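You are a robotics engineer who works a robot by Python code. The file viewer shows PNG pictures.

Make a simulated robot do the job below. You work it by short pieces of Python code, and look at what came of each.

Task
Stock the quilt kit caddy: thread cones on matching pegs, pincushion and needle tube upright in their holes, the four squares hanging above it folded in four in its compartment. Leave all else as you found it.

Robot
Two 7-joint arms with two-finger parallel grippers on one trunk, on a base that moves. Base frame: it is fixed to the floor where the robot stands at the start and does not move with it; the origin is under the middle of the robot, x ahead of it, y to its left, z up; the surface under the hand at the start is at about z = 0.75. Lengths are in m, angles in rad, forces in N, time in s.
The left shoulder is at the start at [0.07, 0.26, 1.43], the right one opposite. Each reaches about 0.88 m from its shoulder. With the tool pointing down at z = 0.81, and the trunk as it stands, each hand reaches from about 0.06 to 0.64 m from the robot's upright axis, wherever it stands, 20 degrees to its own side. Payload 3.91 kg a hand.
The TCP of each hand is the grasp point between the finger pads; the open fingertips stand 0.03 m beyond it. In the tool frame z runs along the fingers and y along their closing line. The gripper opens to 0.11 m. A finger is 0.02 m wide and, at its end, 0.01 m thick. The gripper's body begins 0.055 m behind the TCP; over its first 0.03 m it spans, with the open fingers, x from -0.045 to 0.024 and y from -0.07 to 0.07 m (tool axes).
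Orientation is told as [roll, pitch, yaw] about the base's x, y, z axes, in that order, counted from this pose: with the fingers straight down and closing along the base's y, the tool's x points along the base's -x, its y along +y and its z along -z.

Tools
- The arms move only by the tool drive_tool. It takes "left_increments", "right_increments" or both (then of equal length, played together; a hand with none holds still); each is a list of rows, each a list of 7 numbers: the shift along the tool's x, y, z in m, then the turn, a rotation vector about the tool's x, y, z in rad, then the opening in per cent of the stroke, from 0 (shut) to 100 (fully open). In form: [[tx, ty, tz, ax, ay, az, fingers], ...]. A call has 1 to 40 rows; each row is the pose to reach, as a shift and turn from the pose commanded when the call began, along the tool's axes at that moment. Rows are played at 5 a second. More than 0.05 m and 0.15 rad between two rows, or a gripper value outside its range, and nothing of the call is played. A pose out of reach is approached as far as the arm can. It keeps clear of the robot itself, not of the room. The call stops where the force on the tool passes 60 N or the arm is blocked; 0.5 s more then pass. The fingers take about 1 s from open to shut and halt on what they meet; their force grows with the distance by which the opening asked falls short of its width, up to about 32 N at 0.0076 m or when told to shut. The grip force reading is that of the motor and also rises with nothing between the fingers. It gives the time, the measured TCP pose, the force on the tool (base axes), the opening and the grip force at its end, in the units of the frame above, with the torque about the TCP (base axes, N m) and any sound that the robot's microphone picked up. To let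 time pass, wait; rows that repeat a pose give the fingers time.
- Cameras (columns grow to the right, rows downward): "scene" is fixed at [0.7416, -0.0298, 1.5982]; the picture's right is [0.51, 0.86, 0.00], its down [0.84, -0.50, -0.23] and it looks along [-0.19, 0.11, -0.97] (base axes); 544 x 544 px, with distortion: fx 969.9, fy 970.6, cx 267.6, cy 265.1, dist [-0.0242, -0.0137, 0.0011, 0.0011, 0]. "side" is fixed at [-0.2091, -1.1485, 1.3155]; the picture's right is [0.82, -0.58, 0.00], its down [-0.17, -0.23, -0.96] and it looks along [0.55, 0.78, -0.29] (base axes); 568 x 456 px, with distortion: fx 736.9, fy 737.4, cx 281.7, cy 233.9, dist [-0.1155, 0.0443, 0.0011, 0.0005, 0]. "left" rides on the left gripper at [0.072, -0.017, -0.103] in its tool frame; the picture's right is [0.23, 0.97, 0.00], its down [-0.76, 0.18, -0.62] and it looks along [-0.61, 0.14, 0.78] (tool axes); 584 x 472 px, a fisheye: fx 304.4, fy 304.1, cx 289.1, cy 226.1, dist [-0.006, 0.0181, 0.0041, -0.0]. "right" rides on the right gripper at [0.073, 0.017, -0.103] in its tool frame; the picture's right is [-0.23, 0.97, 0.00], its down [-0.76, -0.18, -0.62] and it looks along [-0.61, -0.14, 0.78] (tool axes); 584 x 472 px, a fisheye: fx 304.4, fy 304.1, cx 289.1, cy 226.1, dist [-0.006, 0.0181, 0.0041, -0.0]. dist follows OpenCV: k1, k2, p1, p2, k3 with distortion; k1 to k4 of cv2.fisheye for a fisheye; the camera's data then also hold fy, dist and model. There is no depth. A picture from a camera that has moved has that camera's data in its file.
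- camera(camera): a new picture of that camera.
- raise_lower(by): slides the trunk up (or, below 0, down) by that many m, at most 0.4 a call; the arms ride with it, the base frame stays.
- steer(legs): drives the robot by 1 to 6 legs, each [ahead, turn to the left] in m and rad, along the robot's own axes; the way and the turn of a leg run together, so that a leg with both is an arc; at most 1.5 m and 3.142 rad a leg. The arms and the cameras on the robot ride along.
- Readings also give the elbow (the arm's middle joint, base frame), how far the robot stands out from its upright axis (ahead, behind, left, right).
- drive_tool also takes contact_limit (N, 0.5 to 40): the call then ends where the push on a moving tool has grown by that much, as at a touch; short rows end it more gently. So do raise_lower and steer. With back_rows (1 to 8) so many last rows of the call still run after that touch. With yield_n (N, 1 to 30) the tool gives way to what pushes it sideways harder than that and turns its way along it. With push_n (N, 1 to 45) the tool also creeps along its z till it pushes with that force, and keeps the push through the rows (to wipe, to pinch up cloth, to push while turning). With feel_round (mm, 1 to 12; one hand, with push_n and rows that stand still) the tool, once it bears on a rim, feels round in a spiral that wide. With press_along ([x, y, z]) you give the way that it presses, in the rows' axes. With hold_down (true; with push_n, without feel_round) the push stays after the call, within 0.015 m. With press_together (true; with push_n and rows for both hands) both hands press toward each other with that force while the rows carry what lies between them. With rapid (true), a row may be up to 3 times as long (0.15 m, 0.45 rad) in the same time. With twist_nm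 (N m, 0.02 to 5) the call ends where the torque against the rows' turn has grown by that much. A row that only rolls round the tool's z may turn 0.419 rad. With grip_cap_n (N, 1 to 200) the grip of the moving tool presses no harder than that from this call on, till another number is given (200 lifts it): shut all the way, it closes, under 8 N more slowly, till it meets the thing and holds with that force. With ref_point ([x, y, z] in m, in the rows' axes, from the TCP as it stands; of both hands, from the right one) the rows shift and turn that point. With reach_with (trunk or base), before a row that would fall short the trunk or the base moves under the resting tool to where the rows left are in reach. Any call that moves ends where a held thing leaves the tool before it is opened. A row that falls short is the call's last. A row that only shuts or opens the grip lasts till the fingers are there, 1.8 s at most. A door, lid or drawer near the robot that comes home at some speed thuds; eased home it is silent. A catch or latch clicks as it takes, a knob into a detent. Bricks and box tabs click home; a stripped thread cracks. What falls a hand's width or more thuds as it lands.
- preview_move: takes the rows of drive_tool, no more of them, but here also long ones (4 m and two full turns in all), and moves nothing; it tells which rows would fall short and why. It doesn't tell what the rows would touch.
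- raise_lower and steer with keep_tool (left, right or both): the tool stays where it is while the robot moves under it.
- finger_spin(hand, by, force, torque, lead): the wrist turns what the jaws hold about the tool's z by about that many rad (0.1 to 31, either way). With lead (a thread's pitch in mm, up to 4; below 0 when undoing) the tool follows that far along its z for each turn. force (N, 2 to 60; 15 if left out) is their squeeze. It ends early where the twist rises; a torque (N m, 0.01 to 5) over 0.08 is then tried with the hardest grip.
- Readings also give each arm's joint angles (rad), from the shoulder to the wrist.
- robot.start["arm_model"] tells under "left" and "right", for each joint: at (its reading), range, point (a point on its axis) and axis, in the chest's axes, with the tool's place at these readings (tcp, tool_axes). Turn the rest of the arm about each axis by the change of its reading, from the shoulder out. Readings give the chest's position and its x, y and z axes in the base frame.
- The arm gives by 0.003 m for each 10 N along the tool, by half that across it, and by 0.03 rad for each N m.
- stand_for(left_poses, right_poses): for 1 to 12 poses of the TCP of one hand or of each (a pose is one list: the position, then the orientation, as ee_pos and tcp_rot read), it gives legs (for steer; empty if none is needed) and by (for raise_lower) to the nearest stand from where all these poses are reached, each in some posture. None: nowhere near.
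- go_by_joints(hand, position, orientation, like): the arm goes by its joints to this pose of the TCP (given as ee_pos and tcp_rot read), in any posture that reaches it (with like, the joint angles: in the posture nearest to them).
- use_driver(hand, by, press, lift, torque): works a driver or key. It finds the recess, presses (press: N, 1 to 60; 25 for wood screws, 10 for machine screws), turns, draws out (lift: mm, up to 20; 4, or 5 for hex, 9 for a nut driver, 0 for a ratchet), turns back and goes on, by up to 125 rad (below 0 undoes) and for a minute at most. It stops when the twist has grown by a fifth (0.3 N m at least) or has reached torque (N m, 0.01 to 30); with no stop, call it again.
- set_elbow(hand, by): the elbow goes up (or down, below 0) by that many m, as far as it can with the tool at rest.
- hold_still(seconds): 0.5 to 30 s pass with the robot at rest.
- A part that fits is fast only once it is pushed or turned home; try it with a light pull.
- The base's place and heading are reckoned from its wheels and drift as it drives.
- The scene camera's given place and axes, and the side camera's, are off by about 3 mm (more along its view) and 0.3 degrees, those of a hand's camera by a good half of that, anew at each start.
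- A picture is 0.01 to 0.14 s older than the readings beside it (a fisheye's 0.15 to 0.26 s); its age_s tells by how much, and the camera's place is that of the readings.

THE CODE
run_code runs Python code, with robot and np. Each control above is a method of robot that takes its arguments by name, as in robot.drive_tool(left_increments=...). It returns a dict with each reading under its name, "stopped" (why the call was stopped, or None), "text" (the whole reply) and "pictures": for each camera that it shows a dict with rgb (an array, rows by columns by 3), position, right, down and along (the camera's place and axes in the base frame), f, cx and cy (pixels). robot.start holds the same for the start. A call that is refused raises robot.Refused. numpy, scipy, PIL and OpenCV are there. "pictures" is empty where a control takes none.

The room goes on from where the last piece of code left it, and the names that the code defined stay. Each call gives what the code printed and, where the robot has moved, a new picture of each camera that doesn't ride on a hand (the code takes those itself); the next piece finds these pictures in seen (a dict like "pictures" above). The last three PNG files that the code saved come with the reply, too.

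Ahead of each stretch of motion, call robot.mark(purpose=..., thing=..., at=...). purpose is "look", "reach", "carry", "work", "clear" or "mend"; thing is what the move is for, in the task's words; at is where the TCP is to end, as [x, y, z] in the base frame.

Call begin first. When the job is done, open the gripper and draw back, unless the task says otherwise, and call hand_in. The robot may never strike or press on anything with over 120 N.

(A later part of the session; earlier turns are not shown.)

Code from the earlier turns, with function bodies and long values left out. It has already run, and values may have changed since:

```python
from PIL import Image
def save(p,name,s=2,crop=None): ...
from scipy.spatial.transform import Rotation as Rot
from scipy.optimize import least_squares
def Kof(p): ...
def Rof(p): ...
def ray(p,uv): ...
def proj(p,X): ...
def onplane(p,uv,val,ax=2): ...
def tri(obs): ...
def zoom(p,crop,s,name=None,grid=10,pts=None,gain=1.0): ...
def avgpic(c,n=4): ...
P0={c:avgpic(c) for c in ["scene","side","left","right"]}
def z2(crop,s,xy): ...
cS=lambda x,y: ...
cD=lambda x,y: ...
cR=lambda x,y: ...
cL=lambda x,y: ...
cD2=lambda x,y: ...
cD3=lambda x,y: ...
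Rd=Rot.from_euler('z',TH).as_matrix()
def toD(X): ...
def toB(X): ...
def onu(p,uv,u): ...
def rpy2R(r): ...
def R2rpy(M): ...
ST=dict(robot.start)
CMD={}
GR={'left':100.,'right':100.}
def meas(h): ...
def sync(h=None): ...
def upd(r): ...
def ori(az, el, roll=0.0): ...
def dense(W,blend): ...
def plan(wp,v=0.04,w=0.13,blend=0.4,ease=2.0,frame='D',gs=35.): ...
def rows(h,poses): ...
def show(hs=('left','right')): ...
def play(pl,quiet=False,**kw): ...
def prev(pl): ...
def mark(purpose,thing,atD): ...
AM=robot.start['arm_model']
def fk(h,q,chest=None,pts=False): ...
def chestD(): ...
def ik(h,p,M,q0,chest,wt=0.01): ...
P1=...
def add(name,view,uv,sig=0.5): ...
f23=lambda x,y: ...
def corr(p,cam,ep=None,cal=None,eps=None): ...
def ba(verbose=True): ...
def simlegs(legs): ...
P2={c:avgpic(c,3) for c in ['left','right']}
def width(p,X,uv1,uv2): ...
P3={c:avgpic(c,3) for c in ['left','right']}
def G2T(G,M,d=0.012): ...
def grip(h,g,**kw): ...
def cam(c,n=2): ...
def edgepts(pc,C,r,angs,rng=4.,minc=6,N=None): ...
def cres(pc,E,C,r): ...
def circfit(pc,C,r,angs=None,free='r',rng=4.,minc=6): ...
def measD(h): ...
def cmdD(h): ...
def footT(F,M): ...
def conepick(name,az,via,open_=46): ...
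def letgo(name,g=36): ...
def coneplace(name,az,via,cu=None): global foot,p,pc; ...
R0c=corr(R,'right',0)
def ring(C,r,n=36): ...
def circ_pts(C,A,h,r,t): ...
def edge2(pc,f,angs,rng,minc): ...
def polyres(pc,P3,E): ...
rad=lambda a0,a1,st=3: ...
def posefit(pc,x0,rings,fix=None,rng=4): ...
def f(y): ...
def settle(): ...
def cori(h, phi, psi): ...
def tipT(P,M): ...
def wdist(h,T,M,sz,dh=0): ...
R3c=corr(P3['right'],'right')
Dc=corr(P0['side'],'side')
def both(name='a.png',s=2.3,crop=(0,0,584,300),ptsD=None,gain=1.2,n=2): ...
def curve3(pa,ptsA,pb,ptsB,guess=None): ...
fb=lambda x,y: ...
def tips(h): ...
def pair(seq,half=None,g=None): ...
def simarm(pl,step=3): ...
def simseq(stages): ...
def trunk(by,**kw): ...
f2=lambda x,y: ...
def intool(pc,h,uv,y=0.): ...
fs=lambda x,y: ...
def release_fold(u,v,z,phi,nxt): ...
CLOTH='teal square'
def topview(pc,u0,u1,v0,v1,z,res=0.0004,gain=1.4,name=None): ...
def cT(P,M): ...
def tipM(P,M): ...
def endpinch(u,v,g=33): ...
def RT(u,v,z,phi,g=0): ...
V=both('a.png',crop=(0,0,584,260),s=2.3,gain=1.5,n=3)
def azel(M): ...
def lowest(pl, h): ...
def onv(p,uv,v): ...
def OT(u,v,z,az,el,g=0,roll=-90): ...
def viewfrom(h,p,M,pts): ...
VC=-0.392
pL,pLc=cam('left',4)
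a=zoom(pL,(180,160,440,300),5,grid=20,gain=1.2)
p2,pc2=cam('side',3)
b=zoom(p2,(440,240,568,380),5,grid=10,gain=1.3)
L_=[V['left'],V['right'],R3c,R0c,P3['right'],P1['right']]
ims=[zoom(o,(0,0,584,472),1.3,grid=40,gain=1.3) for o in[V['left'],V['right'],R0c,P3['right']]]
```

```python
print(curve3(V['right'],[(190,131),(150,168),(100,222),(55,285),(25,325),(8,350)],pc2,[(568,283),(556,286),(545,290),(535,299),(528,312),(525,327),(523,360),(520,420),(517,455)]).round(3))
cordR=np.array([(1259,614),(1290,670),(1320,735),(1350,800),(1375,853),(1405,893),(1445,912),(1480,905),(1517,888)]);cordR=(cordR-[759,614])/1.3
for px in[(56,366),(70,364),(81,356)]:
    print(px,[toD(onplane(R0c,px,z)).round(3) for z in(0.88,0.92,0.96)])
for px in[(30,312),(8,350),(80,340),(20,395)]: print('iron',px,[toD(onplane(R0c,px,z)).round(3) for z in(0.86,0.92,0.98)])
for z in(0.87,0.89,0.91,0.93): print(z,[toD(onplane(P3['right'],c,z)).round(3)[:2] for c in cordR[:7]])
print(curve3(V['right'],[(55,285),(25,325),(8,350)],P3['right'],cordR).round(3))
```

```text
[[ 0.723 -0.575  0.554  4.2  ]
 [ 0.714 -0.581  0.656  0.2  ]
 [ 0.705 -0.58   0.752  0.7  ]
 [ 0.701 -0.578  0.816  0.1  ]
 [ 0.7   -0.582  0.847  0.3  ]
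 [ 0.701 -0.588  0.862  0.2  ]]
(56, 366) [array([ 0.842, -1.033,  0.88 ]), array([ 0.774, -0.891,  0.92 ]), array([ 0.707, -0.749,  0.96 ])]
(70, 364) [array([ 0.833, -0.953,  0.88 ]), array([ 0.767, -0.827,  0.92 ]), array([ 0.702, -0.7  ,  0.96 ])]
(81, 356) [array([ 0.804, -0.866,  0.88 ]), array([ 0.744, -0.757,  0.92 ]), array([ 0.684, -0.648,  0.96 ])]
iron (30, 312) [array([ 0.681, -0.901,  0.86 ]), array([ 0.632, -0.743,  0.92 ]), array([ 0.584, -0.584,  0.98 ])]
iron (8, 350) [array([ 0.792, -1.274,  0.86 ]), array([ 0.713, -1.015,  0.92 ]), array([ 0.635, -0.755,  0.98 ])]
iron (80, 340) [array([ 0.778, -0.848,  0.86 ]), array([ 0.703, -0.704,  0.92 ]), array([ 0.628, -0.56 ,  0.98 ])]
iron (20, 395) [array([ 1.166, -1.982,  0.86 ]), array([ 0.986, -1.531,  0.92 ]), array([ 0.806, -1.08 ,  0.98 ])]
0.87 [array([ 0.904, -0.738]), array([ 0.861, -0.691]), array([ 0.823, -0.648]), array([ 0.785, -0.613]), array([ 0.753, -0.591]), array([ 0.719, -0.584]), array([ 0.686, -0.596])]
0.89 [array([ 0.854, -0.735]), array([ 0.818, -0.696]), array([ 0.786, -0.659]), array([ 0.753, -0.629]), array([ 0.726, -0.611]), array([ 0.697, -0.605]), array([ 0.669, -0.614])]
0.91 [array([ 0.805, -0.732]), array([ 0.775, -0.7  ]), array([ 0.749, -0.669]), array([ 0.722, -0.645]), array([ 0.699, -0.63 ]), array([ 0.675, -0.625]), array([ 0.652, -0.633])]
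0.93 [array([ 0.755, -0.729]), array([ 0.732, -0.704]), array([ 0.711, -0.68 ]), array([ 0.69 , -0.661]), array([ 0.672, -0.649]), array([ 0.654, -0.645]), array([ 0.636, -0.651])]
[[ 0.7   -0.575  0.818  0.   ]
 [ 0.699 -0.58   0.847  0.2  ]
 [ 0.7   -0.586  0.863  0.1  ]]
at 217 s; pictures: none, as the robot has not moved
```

```python
CORD=np.array([(0.72,-0.578,0.55),(0.705,-0.58,0.75),(0.70,-0.58,0.84),(0.70,-0.587,0.863),(0.715,-0.612,0.89),(0.74,-0.665,0.912),(0.765,-0.73,0.925),(0.77,-0.89,0.925)])
CORD=np.vstack([CORD[i]+(CORD[i+1]-CORD[i])*np.linspace(0,1,12)[:,None] for i in range(len(CORD)-1)])
BOARD=np.array([(0.74+s*w,v,z) for v,w in[(-0.59,0.0),(-0.60,0.025),(-0.62,0.045),(-0.66,0.065),(-0.72,0.09),(-0.8,0.12),(-0.9,0.14)] for s in(-1,-0.5,0,0.5,1) for z in(0.825,0.85)])
OBS=np.vstack([CORD,BOARD])
def clear(pl,h='right',chest=None,q=None,verbose=True):
    q=np.array(ST[h+'_joint angles']) if q is None else q;out=[];sg=1 if h=='right' else -1
    for p,M,g in pl[h]:
        q0=q.copy();q0[3]=max(q0[3],0.7);P=toD(p);MM=Rd.T@M
        q,e,PP=ik(h,P,MM,q0,chest or chestD(),wt=0.03)
        w=g*0.0011/2
        loc=[((0,s*(w+0.008),z),0.013) for s in(-1,1) for z in(0.02,-0.01,-0.04)]+[((-0.01,y,z),0.035) for y in(-0.045,0,0.045) for z in(-0.08,-0.11)]+[((0.075,0.017*sg,-0.11),0.025),((0,0,-0.14),0.045)]
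        S=[(P+MM@np.array(a),r) for a,r in loc]+[(PP[5],0.068),(PP[4],0.068),((PP[3]+PP[4])/2,0.05)]
        out.append(min(np.linalg.norm(OBS-c,axis=1).min()-r for c,r in S))
    if verbose: print('clear',np.round(out,3))
    return min(out)
def HT(h,u,v,z,phi,psi,g=None): M=cori(h,phi,psi);return (tipT((u,v,z),M),M,g)
TL=np.array([0.912+0.005,-0.425,0.997+0.025]);TR=np.array([0.903+0.0105,-0.584,1.007+0.023])
preL=HT('left',*(TL+[-0.045,0,-0.016]),32,25,58);preR=HT('right',*(TR+[-0.045,0,-0.008]),20,-12,58)
pLn,MLn=cmdD('left')
def after_release():
    wpR=[RT(0.848,VC,0.803,-49,14),RT(0.83,-0.405,0.87,-38,25),HT('right',0.845,-0.485,0.975,-6,-6,45),preR]
    wpL=[(pLn,MLn,58),(pLn+[0,-0.005,0],ori(-45,-36,90),58),(np.array([0.825,-0.32,0.99]),ori(-35,-6,93),58),preL]
    return {'right':wpR,'left':wpL}
print(azel(preL[1]))
pl=plan(after_release(),v=0.04,w=0.13,blend=[0.3,0.4,0.4,0.4,0.4]);prev(pl);clear(pl);simarm(pl,4)
```

```text
[-28.8  28.7 104.8]
14 rows: every row is in reach
clear [0.104 0.106 0.105 0.103 0.099 0.094 0.087 0.078 0.067 0.057 0.047 0.037 0.03  0.028]
right 3 tcp [ 0.809 -0.416  0.898] wr [ 0.651 -0.413  1.004] el [ 0.51 -0.68  1.04] [ 1.19  0.19 -1.37  1.41 -0.66 -1.16  0.4 ] 0.0
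right 7 tcp [ 0.817 -0.485  0.974] wr [ 0.629 -0.465  0.994] el [ 0.53 -0.7   1.17] [ 1.6   0.25 -2.18  1.61 -0.05 -1.38  0.63] 0.0
right 11 tcp [ 0.836 -0.559  1.005] wr [ 0.656 -0.523  0.957] el [ 0.54 -0.65  1.21] [ 1.72  0.1  -2.57  1.49 -0.34 -1.61  1.37] 0.0
right 13 tcp [ 0.841 -0.578  1.012] wr [ 0.666 -0.538  0.948] el [ 0.54 -0.65  1.2 ] [ 1.7   0.09 -2.57  1.41 -0.55 -1.66  1.59] 0.0
left 3 tcp [ 0.804 -0.259  0.983] wr [ 0.687 -0.148  1.083] el [0.49 0.   0.97] [ 0.89  0.34 -0.39  1.55 -1.17 -0.63 -0.47] 0.0
left 7 tcp [ 0.825 -0.324  0.989] wr [ 0.67  -0.216  1.006] el [ 0.43 -0.05  0.89] [ 0.64  0.18 -0.46  1.58 -0.33 -0.5  -1.09] 0.0
left 11 tcp [ 0.844 -0.394  0.991] wr [ 0.691 -0.308  0.92 ] el [ 0.43 -0.15  0.89] [ 0.63 -0.06 -0.56  1.19  0.13  0.17 -1.52] 0.0
left 13 tcp [ 0.849 -0.412  0.992] wr [ 0.703 -0.332  0.9  ] el [ 0.43 -0.18  0.9 ] [ 0.67 -0.14 -0.57  1.01  0.19  0.39 -1.57] 0.0
at 217 s; pictures: scene, side
```

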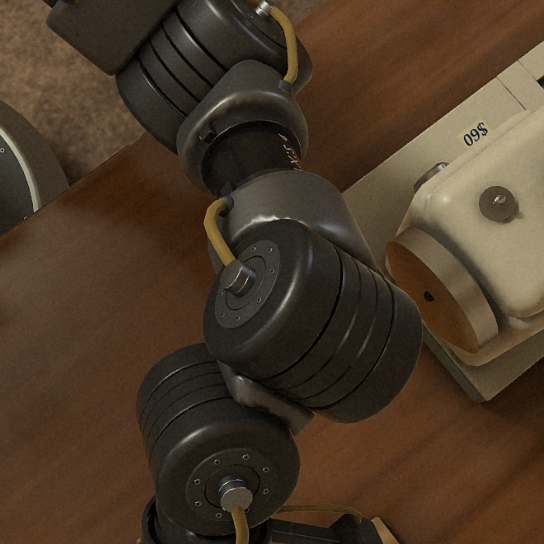

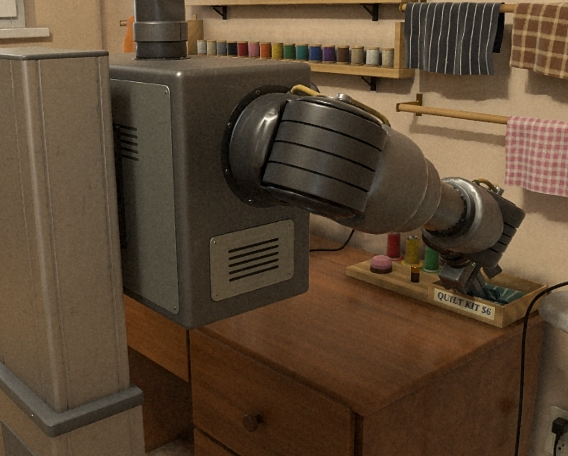

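```python
mark('clear',CLOTH,RT(0.83,-0.405,0.87,-38)[0])
play(plan({'right':[RT(0.866,VC,0.784,-49,12)]},ease=0,gs=6.),quiet=True)
pl=plan({'right':[RT(0.848,VC,0.803,-49,13),RT(0.83,-0.405,0.87,-38,25)]},v=0.03,blend=0.3)
play(pl)
PC=both('a.png',s=2.2,crop=(130,0,530,230),gain=1.5)
a=topview(PC['right'],0.79,0.99,-0.50,-0.29,0.768,res=0.0003)
b=topview(PC['left'],0.79,0.99,-0.50,-0.29,0.768,res=0.0003)
Image.fromarray(np.hstack([a,b])).save('b.png')
```

```text
>> right joints allow a turn about the tool's z of: [3.142, -4.363] | stops so far: 1
>> right joints allow a turn about the tool's z of: [3.84, -4.538] | stops so far: 1
right tcpD [ 0.8068 -0.4062  0.8884] az/el [ -0.  -38.2] err [ 0.6 -1.1 -0.1] F [-0.04  0.41 -0.3 ] w 0.0262 gf 0.0 elb [ 0.513 -0.661  1.034] q [ 1.16  0.15 -1.28  1.35 -0.76 -1.14  0.39]
t 219.5 chest [ 0.1048 -0.3559  1.1785] stopped None
at 219 s; pictures: scene, side, a.png, b.png
```

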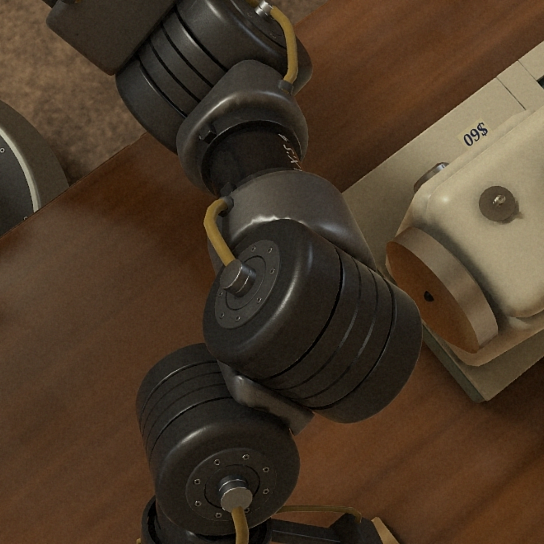

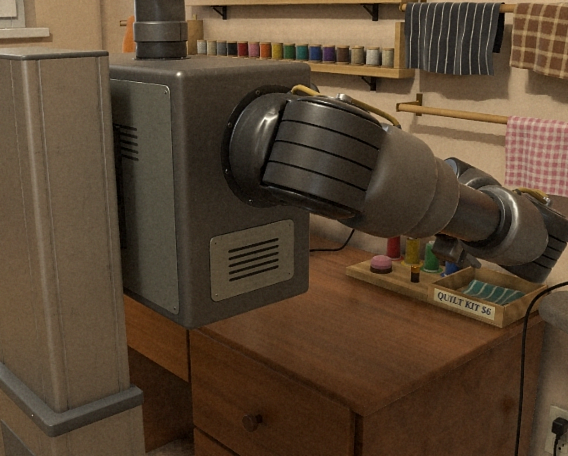

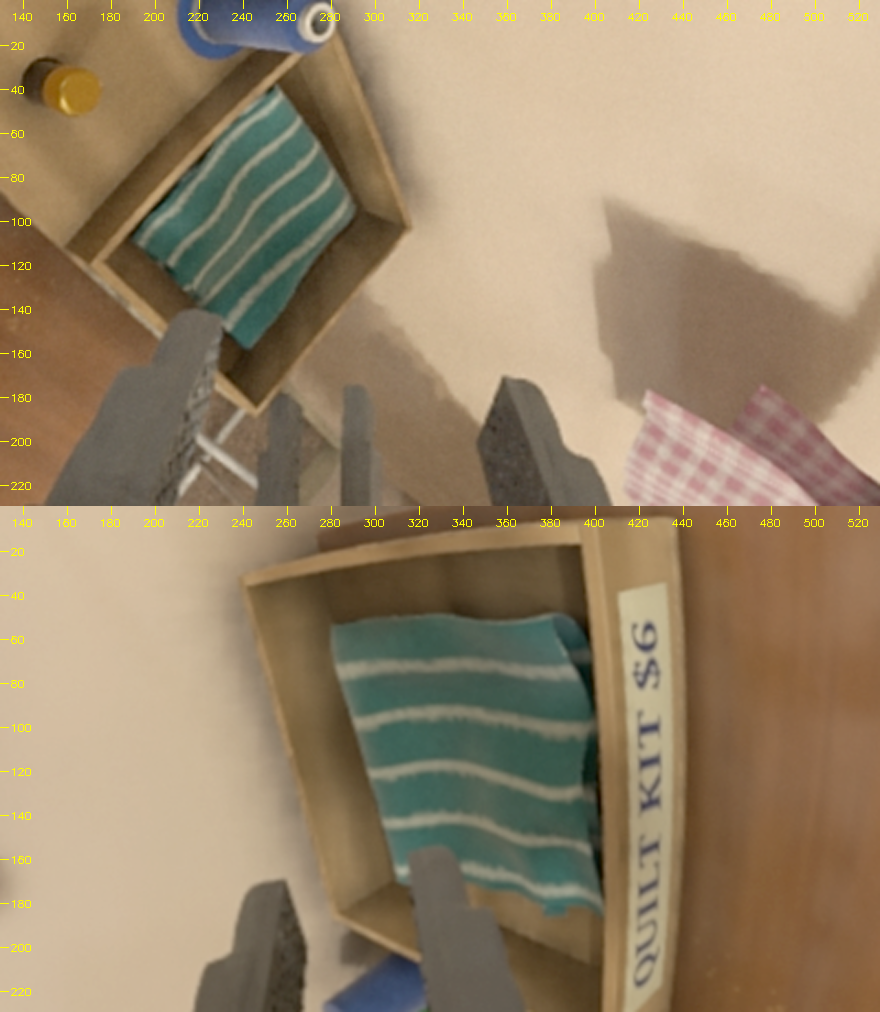

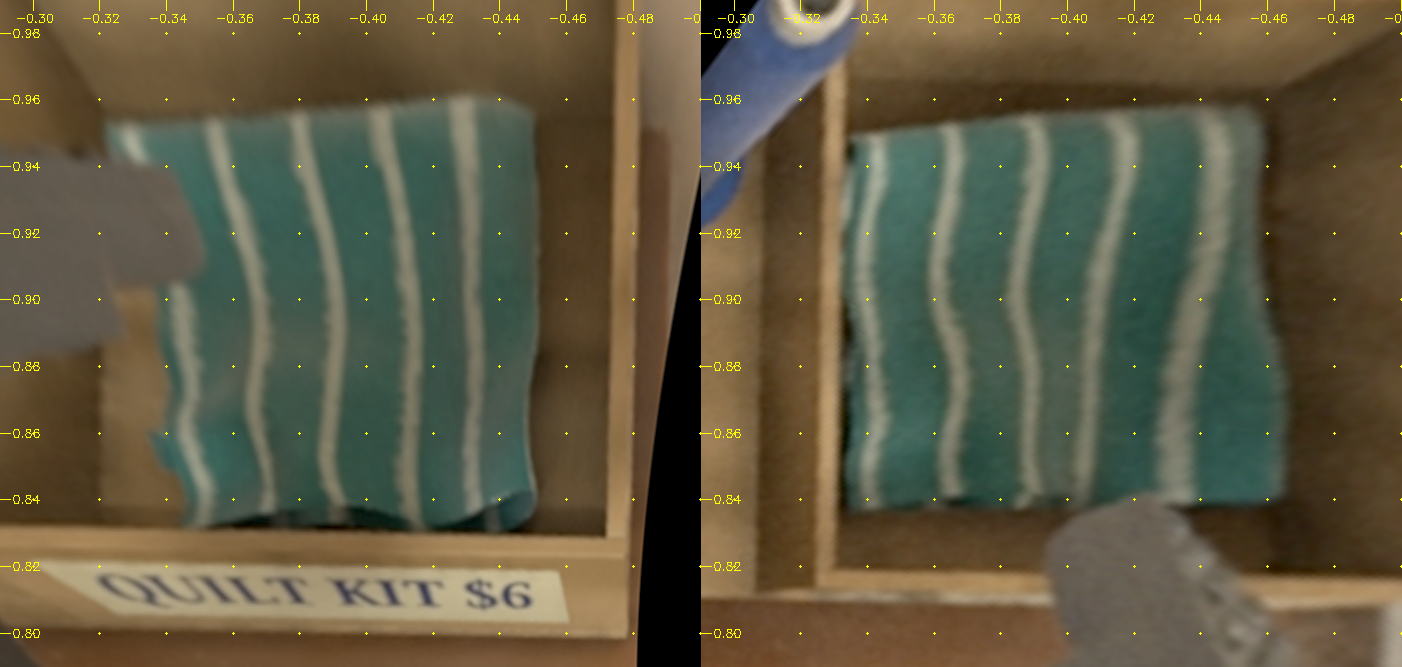

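```python
CLOTH='pink square'
wp={'right':[HT('right',0.845,-0.485,0.975,-6,-6,45),preR],'left':[(np.array([0.825,-0.32,0.99]),ori(-36,-10,93),58),preL]}
pl=plan(wp,v=0.04,w=0.13);r=prev(pl);assert 'every row' in r['text'] and clear(pl)>0.02
mark('reach',CLOTH,tipT(TL,preL[1]))
play(pl);settle()
PC=both('a.png',s=2.0,crop=(0,0,584,300),gain=1.2,ptsD=np.array([(0.912,-0.399,0.995),(0.902,-0.610,1.009)]))
```

```text
12 rows: every row is in reach
clear [0.107 0.103 0.097 0.091 0.083 0.074 0.064 0.054 0.045 0.036 0.03  0.028]
>> left joints allow a turn about the tool's z of: [2.793, -1.396] | right joints allow a turn about the tool's z of: [1.396, -5.411] | stops so far: 1
right tcpD [ 0.8421 -0.5777  1.0119] az/el [-12.8  19.7] err [ 1.1  0.2 -0.1] F [ 0.05  0.4  -0.1 ] w 0.0642 gf 0.1 elb [ 0.541 -0.65   1.201] q [ 1.7   0.08 -2.58  1.41 -0.5  -1.66  1.56]
left tcpD [ 0.849  -0.4124  0.992 ] az/el [-28.6  28.7] err [ 0.1 -0.1  0.4] F [-0.15  1.13  0.  ] w 0.0627 gf 0.0 elb [ 0.44  -0.17   0.907] q [ 0.7  -0.11 -0.67  1.    0.3   0.37 -1.48]
t 222.5 chest [ 0.1049 -0.3561  1.1784] stopped None
at 223 s; pictures: scene, side, a.png
```

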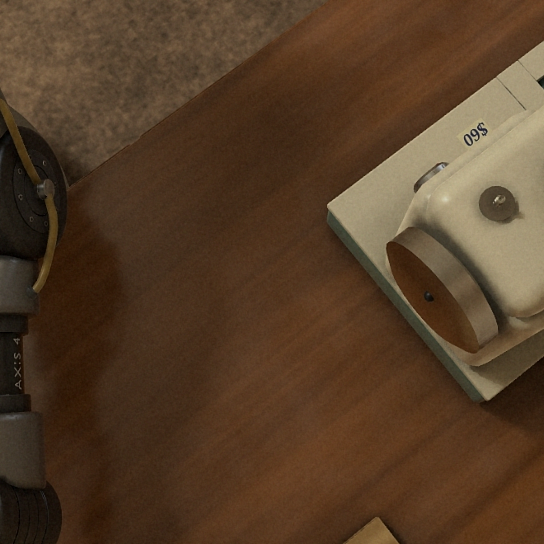

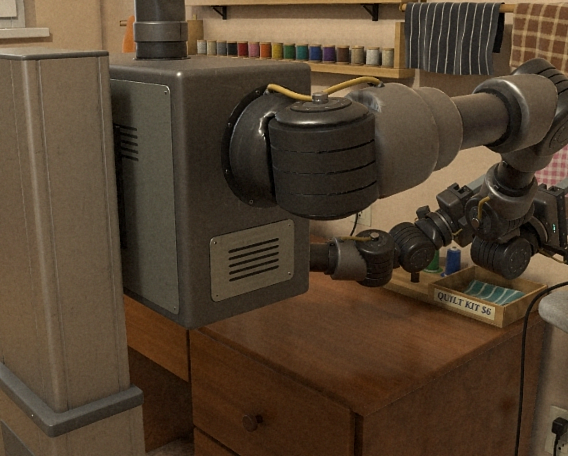

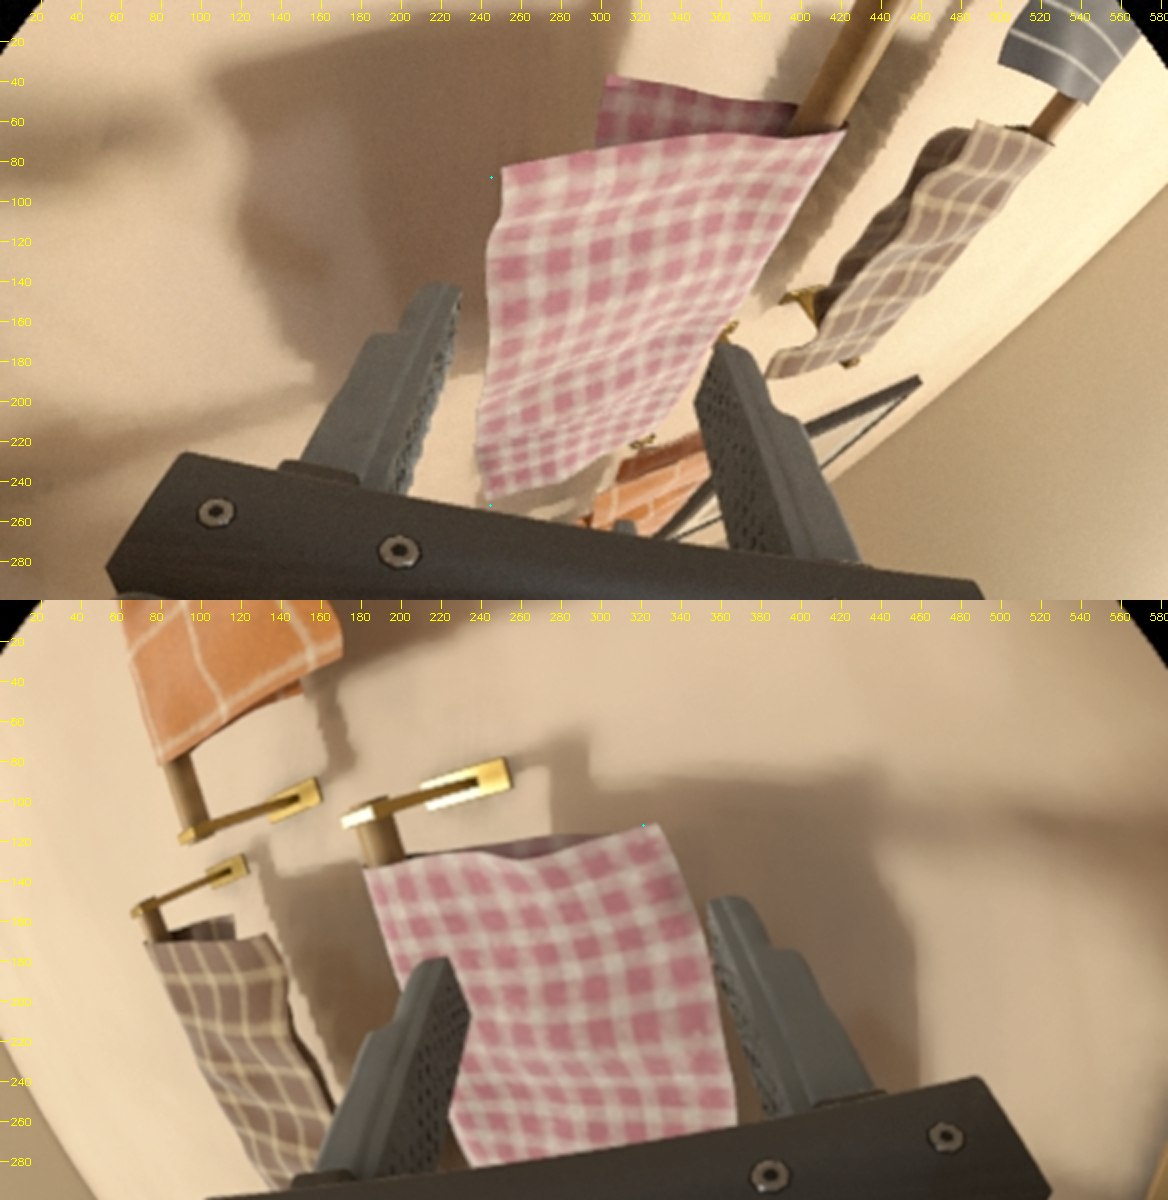

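```python
X,e=tri([(PC['left'],(243,248)),(PC['right'],(329.5,112))]);print('R',toD(X).round(4),e)
X,e=tri([(PC['left'],(243,248)),(PC['right'],(329.5,112)),(P3['right'],(288,136))]);print('R',toD(X).round(4),e)
X,e=tri([(PC['left'],(251,82)),(pLc,(423.5,177)),(Dc,(505,185.5))]);print('L',toD(X).round(4),e)
X,e=tri([(PC['left'],(251,82)),(P3['right'],(326.5,264))]);print('L',toD(X).round(4),e)
X,e=tri([(PC['left'],(303,37)),(pLc,(476,174))]);print('backL',toD(X).round(4),e)
for px in[(250,105),(244,120),(243,140),(243,160)]: print(px,[onu(PC['left'],px,u).round(3) for u in(0.90,0.91,0.92)])
for px in[(340,135),(349,160),(357,195)]: print(px,[onu(PC['right'],px,u).round(3) for u in(0.90,0.91,0.92)])
hemL=[(251,82),(250,105),(244,120),(243,140),(243,160),(242,185),(238,205),(238,230),(243,248)]
a=zoom(Dc,(495,160,568,210),10,gain=1.1);b=zoom(P2['right'],(440,90,513,270),4,gain=1.1)
Image.fromarray(a).save('a.png')
```

```text
R [ 0.9069 -0.6085  1.0073] [array([-1.5,  0.1]), array([-2.7,  0.8])]
R [ 0.9062 -0.6077  1.0066] [array([-1.9,  0.6]), array([-1.5,  2.1]), array([-1.1, -0.4])]
L [ 0.9143 -0.3989  0.9962] [array([-5. ,  2.9]), array([-0.3, -0.2]), array([-0.5, -1.5])]
L [ 0.912  -0.3956  0.9968] [array([-1.4,  0.3]), array([-0.4,  0.2])]
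backL [ 0.941  -0.3892  1.0393] [array([-1.1, -0.9]), array([0.1, 0.9])]
(250, 105) [array([ 0.9  , -0.399,  0.993]), array([ 0.91 , -0.409,  0.998]), array([ 0.92 , -0.419,  1.003])]
(244, 120) [array([ 0.9  , -0.409,  0.991]), array([ 0.91 , -0.42 ,  0.996]), array([ 0.92 , -0.431,  1.001])]
(243, 140) [array([ 0.9  , -0.424,  0.992]), array([ 0.91 , -0.436,  0.997]), array([ 0.92 , -0.449,  1.002])]
(243, 160) [array([ 0.9  , -0.442,  0.993]), array([ 0.91 , -0.456,  0.998]), array([ 0.92 , -0.47 ,  1.004])]
(340, 135) [array([ 0.9  , -0.596,  1.   ]), array([ 0.91 , -0.594,  1.003]), array([ 0.92 , -0.592,  1.006])]
(349, 160) [array([ 0.9  , -0.581,  0.998]), array([ 0.91 , -0.578,  1.   ]), array([ 0.92 , -0.575,  1.003])]
(357, 195) [array([ 0.9  , -0.56 ,  0.996]), array([ 0.91 , -0.555,  0.999]), array([ 0.92 , -0.551,  1.001])]
at 223 s; pictures: a.png
```

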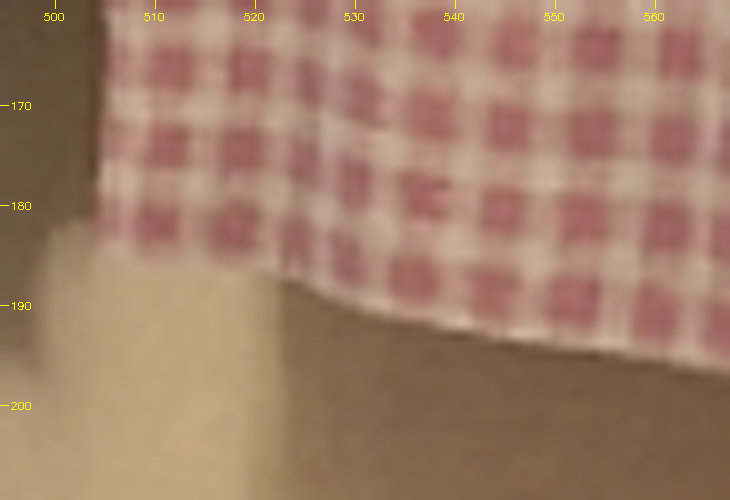

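```python
hemS=[(504.5,185.3),(512,185.7),(520,186.3),(525,188),(530,190.3),(540,192),(550,194),(560,195.3),(567,196.5)]
print(curve3(Dc,hemS,PC['left'],hemL).round(4))
hemR=[(329.5,112),(340,135),(349,160),(357,195),(362,225),(369,260)]
print(curve3(PC['right'],hemR,P3['right'],[(288,136),(297,155),(306,180),(313,205),(319,235),(326.5,264)]).round(4))
pr,prc=cam('right',3);pq,pqc=cam('left',3)
a=zoom(pr,(270,95,400,275),4.5,gain=1.1);b=zoom(pq,(215,70,320,250),4.5,gain=1.1);c=zoom(P2['right'],(430,90,520,270),4.5,gain=1.1)
Image.fromarray(np.hstack([a,b,c])).save('a.png')
```

```text
[[ 0.906  -0.4037  0.9957  0.1   ]
 [ 0.9104 -0.4175  0.9965  0.1   ]
 [ 0.9129 -0.4332  0.9977  0.    ]
 [ 0.909  -0.4461  0.9972  0.    ]
 [ 0.9036 -0.4596  0.9959  0.    ]
 [ 0.9033 -0.4803  0.9964  0.    ]
 [ 0.904  -0.5003  0.996   0.1   ]
 [ 0.9047 -0.5198  0.9971  0.1   ]
 [ 0.9037 -0.534   0.9976  0.1   ]]
[[ 0.9032 -0.6086  1.005   1.1   ]
 [ 0.9117 -0.5937  1.0035  0.    ]
 [ 0.9122 -0.5777  1.0008  0.1   ]
 [ 0.9102 -0.5554  0.9987  0.3   ]
 [ 0.9067 -0.5359  0.9973  0.2   ]
 [ 0.9106 -0.5059  0.9963  0.1   ]]
at 223 s; pictures: a.png
```

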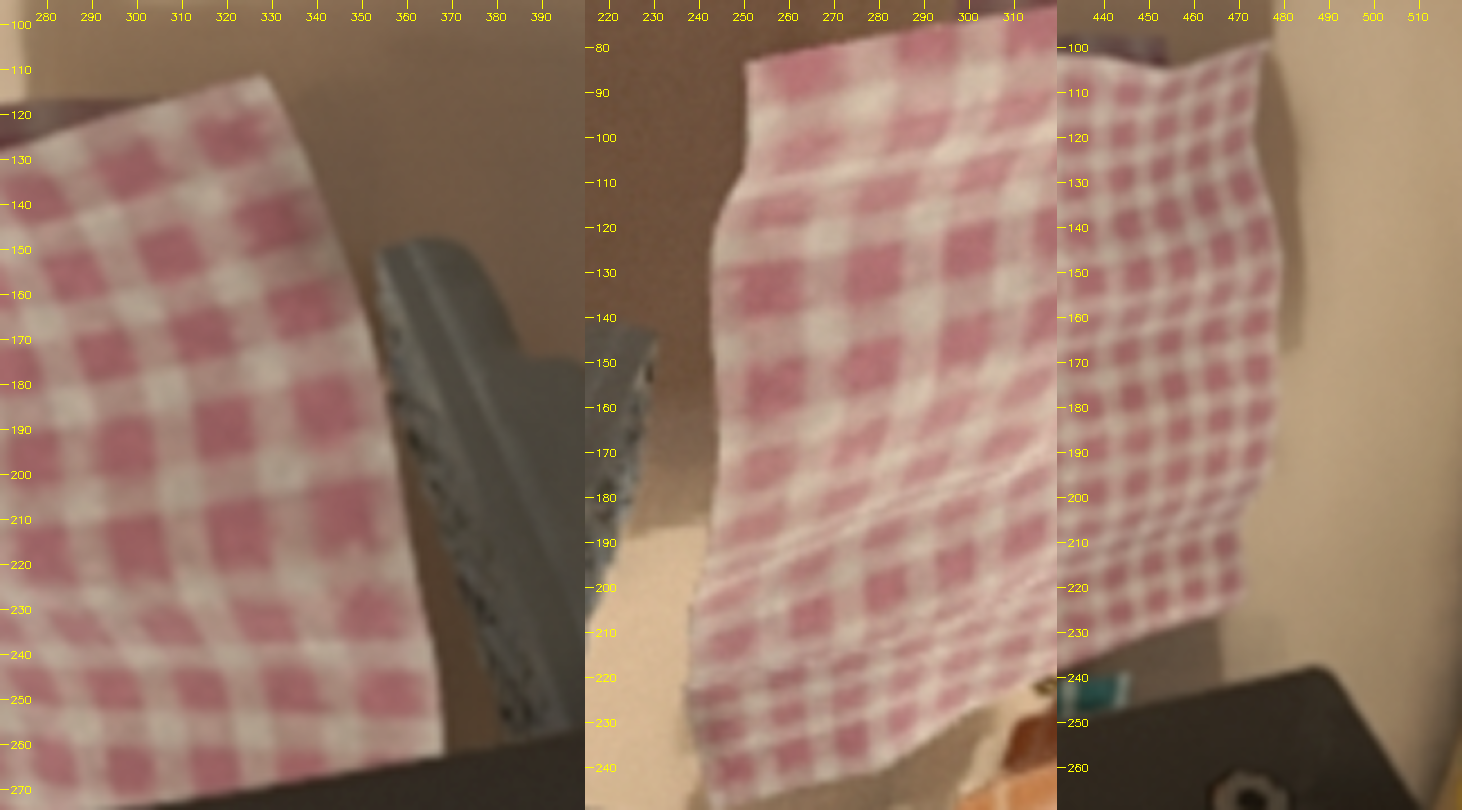

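```python
TL=np.array([0.919,-0.430,1.022]);TR=np.array([0.9235,-0.586,1.025])
PSI={'left':25,'right':-12}
wp={'left':[HT('left',*(TL+[-0.008,0,-0.008]),32,25,58),HT('left',*TL,32,25,58)],'right':[HT('right',*(TR+[-0.012,0,-0.004]),20,-12,58),HT('right',*TR,20,-12,58)]}
pl=plan(wp,v=0.018,ease=1.5);r=prev(pl);assert 'every row' in r['text'] and clear(pl)>0.015
play(pl,quiet=True)
grip(['left','right'],0)
PC=both('a.png',s=2.0,crop=(0,0,584,300),gain=1.2)
```

```text
5 rows: right hand would fall short: row 2, 3, 4, 5 (row 2: joint 3 at its end (1 is at the shoulder); short by 0.005 m and 0.0 rad; another posture of the arm reaches the last pose; with reach_with the robot looks for a place from which the rows are in reach)
Traceback (most recent call last):
  File "code112", line 4, in <module>
    pl=plan(wp,v=0.018,ease=1.5);r=prev(pl);assert 'every row' in r['text'] and clear(pl)>0.015
                                                   ^^^^^^^^^^^^^^^^^^^^^^^^^^^^^^^^^^^^^^^^^^^^
AssertionError
at 223 s; pictures: scene, side
```

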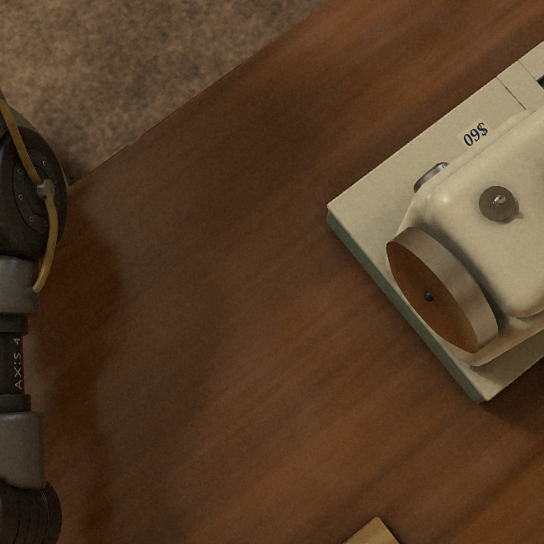

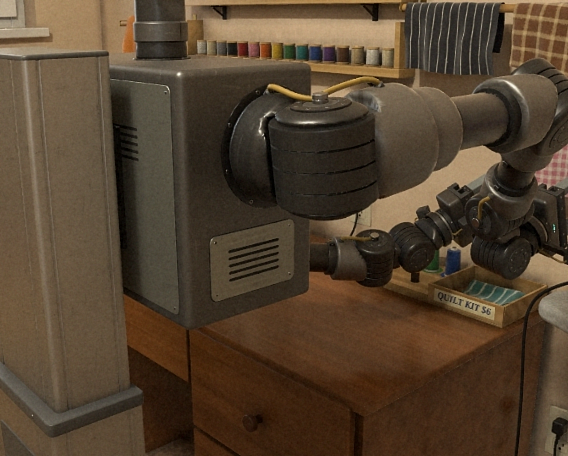

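```python
def selfm(h,P,M,q0,j,vals,chest=None):
    rg=np.array(AM[h]['range']);q=q0.copy();chest=chest or chestD()
    for val in vals:
        def f(x):
            a,B=fk(h,x,chest);return np.r_[(a-P)*10,Rot.from_matrix(B@M.T).as_rotvec()*2,(x[j]-val),0.001*(x-q)]
        q=least_squares(f,q).x;a,B,PP=fk(h,q,chest,True)
        print(q.round(2),'el',PP[3].round(3),'j5',PP[4].round(3),'wr',PP[5].round(3),'lim' if ((q<rg[:,0])|(q>rg[:,1])).any() else '',round(np.linalg.norm(OBS-PP[4],axis=1).min(),3))
q0=np.array(ST['right_joint angles'])
selfm('right',*cmdD('right'),q0,2,np.arange(-2.5,0.6,0.3))
print()
P_,M_,_=HT('right',*TR,20,-12)
selfm('right',P_,M_,q0,2,np.arange(-2.5,0.6,0.3))
```

```text
[ 1.67  0.07 -2.5   1.37 -0.85 -1.66  1.83] el [ 0.542 -0.642  1.19 ] j5 [ 0.651 -0.52   1.022] wr [ 0.666 -0.538  0.948]  0.173
[ 1.29 -0.11 -2.18  0.45 -2.53 -2.18  3.37] el [ 0.52  -0.566  1.057] j5 [ 0.717 -0.489  0.957] wr [ 0.66  -0.541  0.951] lim 0.136
[ 1.28 -0.08 -1.9   0.44 -2.4  -2.37  3.07] el [ 0.521 -0.573  1.06 ] j5 [ 0.726 -0.497  0.975] wr [ 0.666 -0.538  0.949] lim 0.143
[ 1.25  0.01 -1.6   0.59 -2.3  -2.52  2.74] el [ 0.524 -0.605  1.058] j5 [ 0.726 -0.51   0.989] wr [ 0.666 -0.538  0.948] lim 0.142
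[ 1.19  0.01 -1.3   0.55 -2.33 -2.77  2.58] el [ 0.519 -0.609  1.045] j5 [ 0.732 -0.53   0.988] wr [ 0.666 -0.538  0.948] lim 0.129
[ 1.15 -0.02 -1.    0.42 -2.39 -3.05  2.45] el [ 0.516 -0.6    1.038] j5 [ 0.737 -0.549  0.979] wr [ 0.666 -0.538  0.948] lim 0.111
[ 1.14 -0.07 -0.7   0.22 -2.47 -3.36  2.33] el [ 0.517 -0.586  1.044] j5 [ 0.736 -0.566  0.962] wr [ 0.664 -0.538  0.95 ] lim 0.088
[ 1.11 -0.09 -0.41  0.2  -2.58 -3.55  2.1 ] el [ 0.515 -0.587  1.038] j5 [ 0.731 -0.569  0.95 ] wr [ 0.66  -0.539  0.953] lim 0.076
[ 1.09 -0.12 -0.12  0.22 -2.75 -3.68  1.8 ] el [ 0.512 -0.584  1.031] j5 [ 0.727 -0.562  0.941] wr [ 0.655 -0.54   0.958] lim 0.073
[ 1.07 -0.17  0.19  0.26 -2.98 -3.73  1.43] el [ 0.508 -0.574  1.025] j5 [ 0.725 -0.549  0.94 ] wr [ 0.651 -0.542  0.962] lim 0.082
[ 1.08 -0.23  0.51  0.28 -3.24 -3.73  1.03] el [ 0.508 -0.562  1.028] j5 [ 0.725 -0.534  0.947] wr [ 0.65  -0.544  0.961] lim 0.096

[ 1.66  0.03 -2.61  1.17 -0.36 -1.46  1.44] el [ 0.543 -0.63   1.186] j5 [ 0.685 -0.538  1.024] wr [ 0.72  -0.53   0.956] lim 0.156
[ 1.65  0.05 -2.48  1.17 -0.46 -1.48  1.43] el [ 0.543 -0.636  1.182] j5 [ 0.685 -0.524  1.033] wr [ 0.718 -0.515  0.964]  0.171
[ 1.63  0.08 -2.34  1.18 -0.59 -1.5   1.43] el [ 0.543 -0.641  1.178] j5 [ 0.684 -0.511  1.044] wr [ 0.713 -0.502  0.973]  0.187
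[ 1.6   0.1  -2.19  1.2  -0.8  -1.56  1.51] el [ 0.542 -0.646  1.172] j5 [ 0.681 -0.496  1.057] wr [ 0.704 -0.49   0.983]  0.207
[ 1.25 -0.05 -1.3   0.31 -2.48 -2.87  2.73] el [ 0.525 -0.585  1.067] j5 [ 0.747 -0.544  1.005] wr [ 0.676 -0.549  0.975] lim 0.138
[ 1.22 -0.05 -1.02  0.27 -2.51 -3.06  2.54] el [ 0.525 -0.588  1.065] j5 [ 0.748 -0.557  1.002] wr [ 0.675 -0.547  0.978] lim 0.129
[ 1.19 -0.06 -0.75  0.25 -2.56 -3.23  2.33] el [ 0.524 -0.59   1.061] j5 [ 0.747 -0.566  0.995] wr [ 0.673 -0.547  0.981] lim 0.118
[ 1.17 -0.08 -0.46  0.24 -2.65 -3.38  2.09] el [ 0.522 -0.59   1.057] j5 [ 0.745 -0.57   0.987] wr [ 0.671 -0.547  0.985] lim 0.109
[ 1.15 -0.11 -0.17  0.25 -2.78 -3.5   1.81] el [ 0.52  -0.588  1.051] j5 [ 0.742 -0.568  0.98 ] wr [ 0.668 -0.548  0.99 ] lim 0.104
[ 1.13 -0.15  0.16  0.27 -2.98 -3.56  1.45] el [ 0.518 -0.581  1.047] j5 [ 0.741 -0.56   0.978] wr [ 0.665 -0.553  0.993] lim 0.105
[ 1.15 -0.2   0.52  0.28 -3.22 -3.57  1.05] el [ 0.518 -0.573  1.049] j5 [ 0.741 -0.552  0.981] wr [ 0.664 -0.558  0.992] lim 0.112
at 223 s; pictures: none, as the robot has not moved
```

```python
for vals in(np.arange(-0.5,1.5,0.3),np.arange(-0.5,-1.5,-0.3)):
    selfm('right',*cmdD('right'),q0,4,vals);print();selfm('right',P_,M_,q0,4,vals);print('--')
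for phi,psi in[(20,-6),(20,0),(16,-6),(16,-2),(14,0),(14,4),(18,4)]:
    wp={'right':[HT('right',*(TR+[-0.012,0,-0.004]),phi,psi,58),HT('right',*TR,phi,psi,58)]}
    pl=plan(wp,v=0.018,ease=1.5);print(phi,psi,end=' ');r=prev(pl);print('   ',round(clear(pl,verbose=False),3))
```

```text
[ 1.7   0.09 -2.58  1.42 -0.5  -1.66  1.55] el [ 0.541 -0.651  1.202] j5 [ 0.646 -0.541  1.023] wr [ 0.666 -0.538  0.948] lim 0.166
[ 1.72  0.09 -2.66  1.44 -0.2  -1.66  1.33] el [ 0.541 -0.654  1.207] j5 [ 0.643 -0.558  1.02 ] wr [ 0.666 -0.538  0.948] lim 0.158
[ 1.73  0.08 -2.74  1.45  0.1  -1.66  1.1 ] el [ 0.541 -0.653  1.208] j5 [ 0.642 -0.574  1.013] wr [ 0.666 -0.538  0.948] lim 0.148
[ 1.72  0.07 -2.82  1.43  0.4  -1.66  0.88] el [ 0.541 -0.651  1.204] j5 [ 0.642 -0.588  1.003] wr [ 0.666 -0.538  0.948] lim 0.137
[ 1.69  0.06 -2.88  1.39  0.7  -1.66  0.65] el [ 0.542 -0.648  1.195] j5 [ 0.644 -0.6    0.99 ] wr [ 0.666 -0.538  0.948] lim 0.123
[ 1.65  0.05 -2.93  1.33  1.   -1.65  0.4 ] el [ 0.542 -0.646  1.179] j5 [ 0.648 -0.609  0.974] wr [ 0.666 -0.538  0.948] lim 0.107
[ 1.59  0.05 -2.94  1.25  1.3  -1.63  0.11] el [ 0.542 -0.647  1.156] j5 [ 0.653 -0.614  0.952] wr [ 0.666 -0.538  0.948] lim 0.088

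[ 1.67 -0.02 -2.7   1.14 -0.5  -1.43  1.65] el [ 0.543 -0.614  1.187] j5 [ 0.686 -0.532  1.02 ] wr [ 0.721 -0.54   0.951] lim 0.155
[ 1.67  0.03 -2.69  1.18 -0.2  -1.46  1.36] el [ 0.543 -0.632  1.188] j5 [ 0.684 -0.554  1.018] wr [ 0.721 -0.54   0.951] lim 0.144
[ 1.66  0.07 -2.7   1.18  0.1  -1.46  1.08] el [ 0.542 -0.646  1.183] j5 [ 0.683 -0.574  1.01 ] wr [ 0.721 -0.54   0.951] lim 0.13
[ 1.62  0.1  -2.7   1.16  0.4  -1.44  0.8 ] el [ 0.541 -0.658  1.17 ] j5 [ 0.683 -0.591  0.996] wr [ 0.721 -0.54   0.951] lim 0.113
[ 1.56  0.13 -2.66  1.1   0.7  -1.39  0.49] el [ 0.539 -0.669  1.148] j5 [ 0.683 -0.603  0.976] wr [ 0.721 -0.54   0.951] lim 0.091
[ 1.44  0.18 -2.48  1.    1.   -1.25  0.09] el [ 0.531 -0.682  1.106] j5 [ 0.682 -0.607  0.944] wr [ 0.721 -0.54   0.951]  0.063
[ 1.22  0.22 -2.01  0.94  1.2  -0.9  -0.4 ] el [ 0.509 -0.689  1.038] j5 [ 0.67  -0.583  0.905] wr [ 0.717 -0.539  0.948]  0.05
--
[ 1.7   0.09 -2.58  1.42 -0.5  -1.66  1.55] el [ 0.541 -0.651  1.202] j5 [ 0.646 -0.541  1.023] wr [ 0.666 -0.538  0.948] lim 0.166
[ 1.67  0.07 -2.51  1.38 -0.8  -1.66  1.79] el [ 0.542 -0.644  1.192] j5 [ 0.65  -0.523  1.023] wr [ 0.666 -0.538  0.948]  0.172
[ 1.64  0.04 -2.47  1.31 -1.1  -1.65  2.05] el [ 0.543 -0.631  1.179] j5 [ 0.655 -0.505  1.018] wr [ 0.666 -0.538  0.948]  0.177
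[ 1.6  -0.02 -2.49  1.21 -1.4  -1.61  2.36] el [ 0.543 -0.608  1.165] j5 [ 0.661 -0.485  1.005] wr [ 0.666 -0.538  0.948]  0.178

[ 1.67 -0.02 -2.7   1.14 -0.5  -1.43  1.65] el [ 0.543 -0.614  1.187] j5 [ 0.686 -0.532  1.02 ] wr [ 0.721 -0.54   0.951] lim 0.155
[ 1.65 -0.1  -2.76  1.07 -0.8  -1.36  1.98] el [ 0.542 -0.585  1.179] j5 [ 0.689 -0.508  1.014] wr [ 0.721 -0.54   0.951] lim 0.164
[ 1.59 -0.28 -3.07  0.96 -1.1  -1.11  2.47] el [ 0.532 -0.528  1.154] j5 [ 0.686 -0.48   0.984] wr [ 0.721 -0.54   0.951] lim 0.162
[ 1.52 -0.38 -3.31  0.94 -1.23 -0.93  2.74] el [ 0.521 -0.498  1.131] j5 [ 0.675 -0.471  0.957] wr [ 0.714 -0.538  0.947] lim 0.151
--
20 -6 5 rows: right hand would fall short: row 2, 3, 4, 5 (row 2: joint 3 at its end (1 is at the shoulder); short by 0.012 m and 0.035 rad; another posture of the arm reaches the last pose; with reach_with the robot looks for a place from which the rows are in reach)
    0.027
20 0 5 rows: right hand would fall short: row 2, 3, 4, 5 (row 2: joint 3 at its end (1 is at the shoulder); short by 0.015 m and 0.07 rad; another posture of the arm reaches the last pose; with reach_with the robot looks for a place from which the rows are in reach)
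    0.026
16 -6 5 rows: right hand would fall short: row 2, 3, 4, 5 (row 2: joint 3 at its end (1 is at the shoulder); short by 0.012 m and 0.035 rad; another posture of the arm reaches the last pose; with reach_with the robot looks for a place from which the rows are in reach)
    0.017
16 -2 5 rows: right hand would fall short: row 2, 3, 4, 5 (row 2: joint 3 at its end (1 is at the shoulder); short by 0.014 m and 0.052 rad; another posture of the arm reaches the last pose; with reach_with the robot looks for a place from which the rows are in reach)
    0.013
14 0 5 rows: right hand would fall short: row 2, 3, 4, 5 (row 2: joint 3 at its end (1 is at the shoulder); short by 0.014 m and 0.087 rad; another posture of the arm reaches the last pose; with reach_with the robot looks for a place from which the rows are in reach)
    0.017
14 4 5 rows: right hand would fall short: row 2, 3, 4, 5 (row 2: joint 3 at its end (1 is at the shoulder); short by 0.016 m and 0.105 rad; another posture of the arm reaches the last pose; with reach_with the robot looks for a place from which the rows are in reach)
    0.012
18 4 5 rows: right hand would fall short: row 2, 3, 4, 5 (row 2: joint 3 at its end (1 is at the shoulder); short by 0.016 m and 0.105 rad; another posture of the arm reaches the last pose; with reach_with the robot looks for a place from which the rows are in reach)
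    -0.002
at 223 s; pictures: scene, side
```

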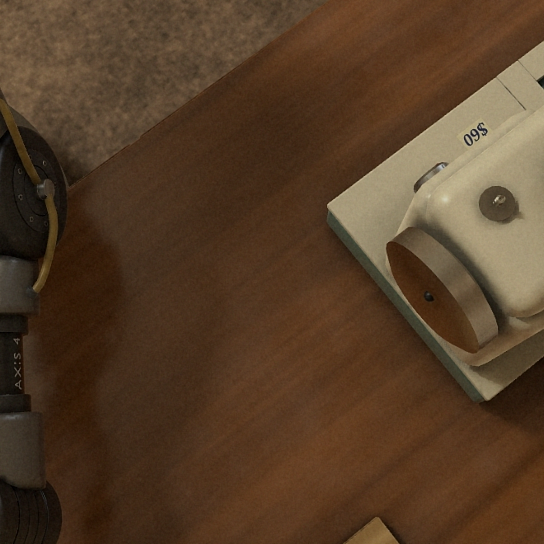

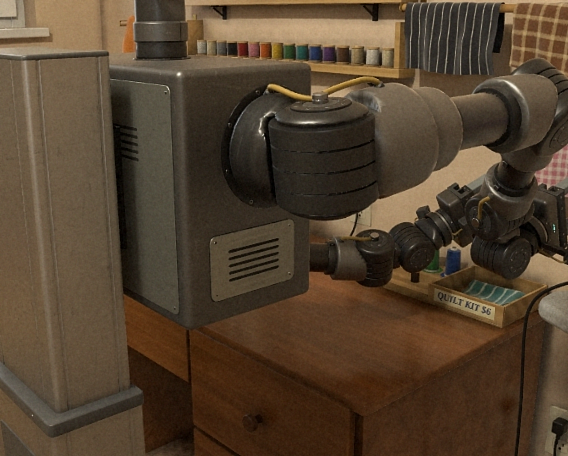

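```python
def sim(stages,hs=('right',),verbose=4,q_init=None):
    sv=(dict(CMD),dict(GR));qs={h:np.array(ST[h+'_joint angles']) for h in CMD};c,C=chestD();c=c.copy();res=[]
    try:
        for k,st in enumerate(stages):
            if isinstance(st,float):
                c[2]+=st
                for h in CMD: CMD[h]=(CMD[h][0]+[0,0,st],CMD[h][1])
                continue
            pl=plan(st,v=0.035)
            for h in pl:
                if h in hs:
                    for i,(p,M,g) in enumerate(pl[h]):
                        q0=qs[h].copy();qs[h],e,PP=ik(h,toD(p),Rd.T@M,q0,(c,C),wt=0.03)
                        a,B=fk(h,qs[h],(c,C));ea=Rot.from_matrix(B@(Rd.T@M).T).magnitude()
                        cl=min(np.linalg.norm(OBS-PP[j],axis=1).min() for j in(4,5))-0.068
                        res.append((e,ea,cl,np.abs(qs[h][5]),np.abs(qs[h]-q0).max()))
                        if verbose and (i%verbose==verbose-1 or i==len(pl[h])-1): print(k,h[0],i,'tcp',toD(p).round(3),'wr',PP[5].round(2),'el',PP[3].round(2),qs[h].round(2),round(e,3),round(ea,2),round(cl,3))
                CMD[h]=pl[h][-1][:2]
    finally:
        CMD.update(sv[0]);GR.update(sv[1])
    res=np.array(res);print('max err',res[:,0].max().round(4),res[:,1].max().round(3),'clear',res[:,2].min().round(3),'j6',res[:,3].max().round(2),'jump',res[:,4].max().round(2))
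HALF=0.080;U0=0.485;VF=-0.396
def stages(phiR,psiR,up=0.12):
    PSI['right']=psiR
    s=[{'left':[HT('left',*(TL+[-0.008,0,-0.008]),32,25,58),HT('left',*TL,32,25,58)],'right':[HT('right',*(TR+[-0.012,0,-0.004]),phiR,psiR,58),HT('right',*TR,phiR,psiR,58)]}]
    s+=[pair([(0.86,-0.508,1.035,14),(0.81,-0.508,1.06,2)]),up,pair([(0.80,-0.505,1.27,-2),(0.72,-0.48,1.25,-10),(0.58,-0.42,1.06,-26),(U0+0.003,VF,0.968,-30),(U0+0.12,VF,0.855,-42),(U0+0.07,VF,0.825,-45),(U0+0.037,VF,0.767,-46)])]
    return s
for phiR,psiR in[(20,-18),(18,-16),(16,-15)]:
    s=stages(phiR,psiR);pl=plan(s[0],v=0.018,ease=1.5);print(phiR,psiR);prev(pl);sim(s,verbose=4 if psiR==-18 else 0)
```

```text
20 -18
5 rows: every row is in reach
0 r 3 tcp [ 0.897 -0.577  1.015] wr [ 0.73 -0.52  0.95] el [ 0.54 -0.62  1.17] [ 1.62  0.02 -2.53  1.09 -0.48 -1.47  1.49] 0.0 0.0 0.045
1 r 3 tcp [ 0.83  -0.579  1.031] wr [ 0.65 -0.52  0.99] el [ 0.53 -0.7   1.2 ] [ 1.69  0.22 -2.27  1.53 -0.62 -1.64  1.36] 0.0 0.0 0.081
1 r 6 tcp [ 0.781 -0.579  1.059] wr [ 0.6  -0.52  1.05] el [ 0.51 -0.78  1.18] [ 1.58  0.46 -1.83  1.83 -0.7  -1.68  0.96] 0.0 0.0 0.151
3 r 3 tcp [ 0.746 -0.568  1.265] wr [ 0.57 -0.51  1.28] el [ 0.49 -0.79  1.21] [ 1.27  0.51 -1.11  2.03 -0.56 -1.75  0.16] 0.0 0.0 0.361
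3 r 7 tcp [ 0.642 -0.529  1.189] wr [ 0.47 -0.48  1.24] el [ 0.48 -0.78  1.16] [ 1.13  0.49 -1.25  2.31 -0.2  -2.01 -0.1 ] 0.007 0.06 0.343
3 r 11 tcp [ 0.559 -0.494  1.082] wr [ 0.39 -0.47  1.16] el [ 0.29 -0.55  0.95] [ 0.25 -0.17 -0.23  2.46 -1.47 -2.01 -0.11] 0.011 0.13 0.339
3 r 15 tcp [ 0.486 -0.468  0.973] wr [ 0.34 -0.46  1.09] el [ 0.22 -0.62  0.92] [ 0.08  0.02 -0.49  2.4  -1.47 -2.01  0.24] 0.017 0.21 0.333
3 r 19 tcp [ 0.568 -0.467  0.866] wr [ 0.44 -0.41  0.99] el [ 0.43 -0.71  1.05] [ 0.84  0.3  -1.75  1.87  0.03 -1.85  0.11] 0.0 0.0 0.242
3 r 23 tcp [ 0.502 -0.467  0.788] wr [ 0.38 -0.41  0.92] el [ 0.41 -0.7   1.02] [ 0.78  0.26 -1.94  1.78  0.03 -1.8   0.31] 0.0 0.0 0.268
max err 0.0178 0.21 clear 0.034 j6 2.01 jump 1.37
18 -16
5 rows: every row is in reach
max err 0.0152 0.181 clear 0.035 j6 2.01 jump 1.34
16 -15
5 rows: every row is in reach
max err 0.0139 0.167 clear 0.035 j6 2.01 jump 1.32
at 223 s; pictures: scene, side
```

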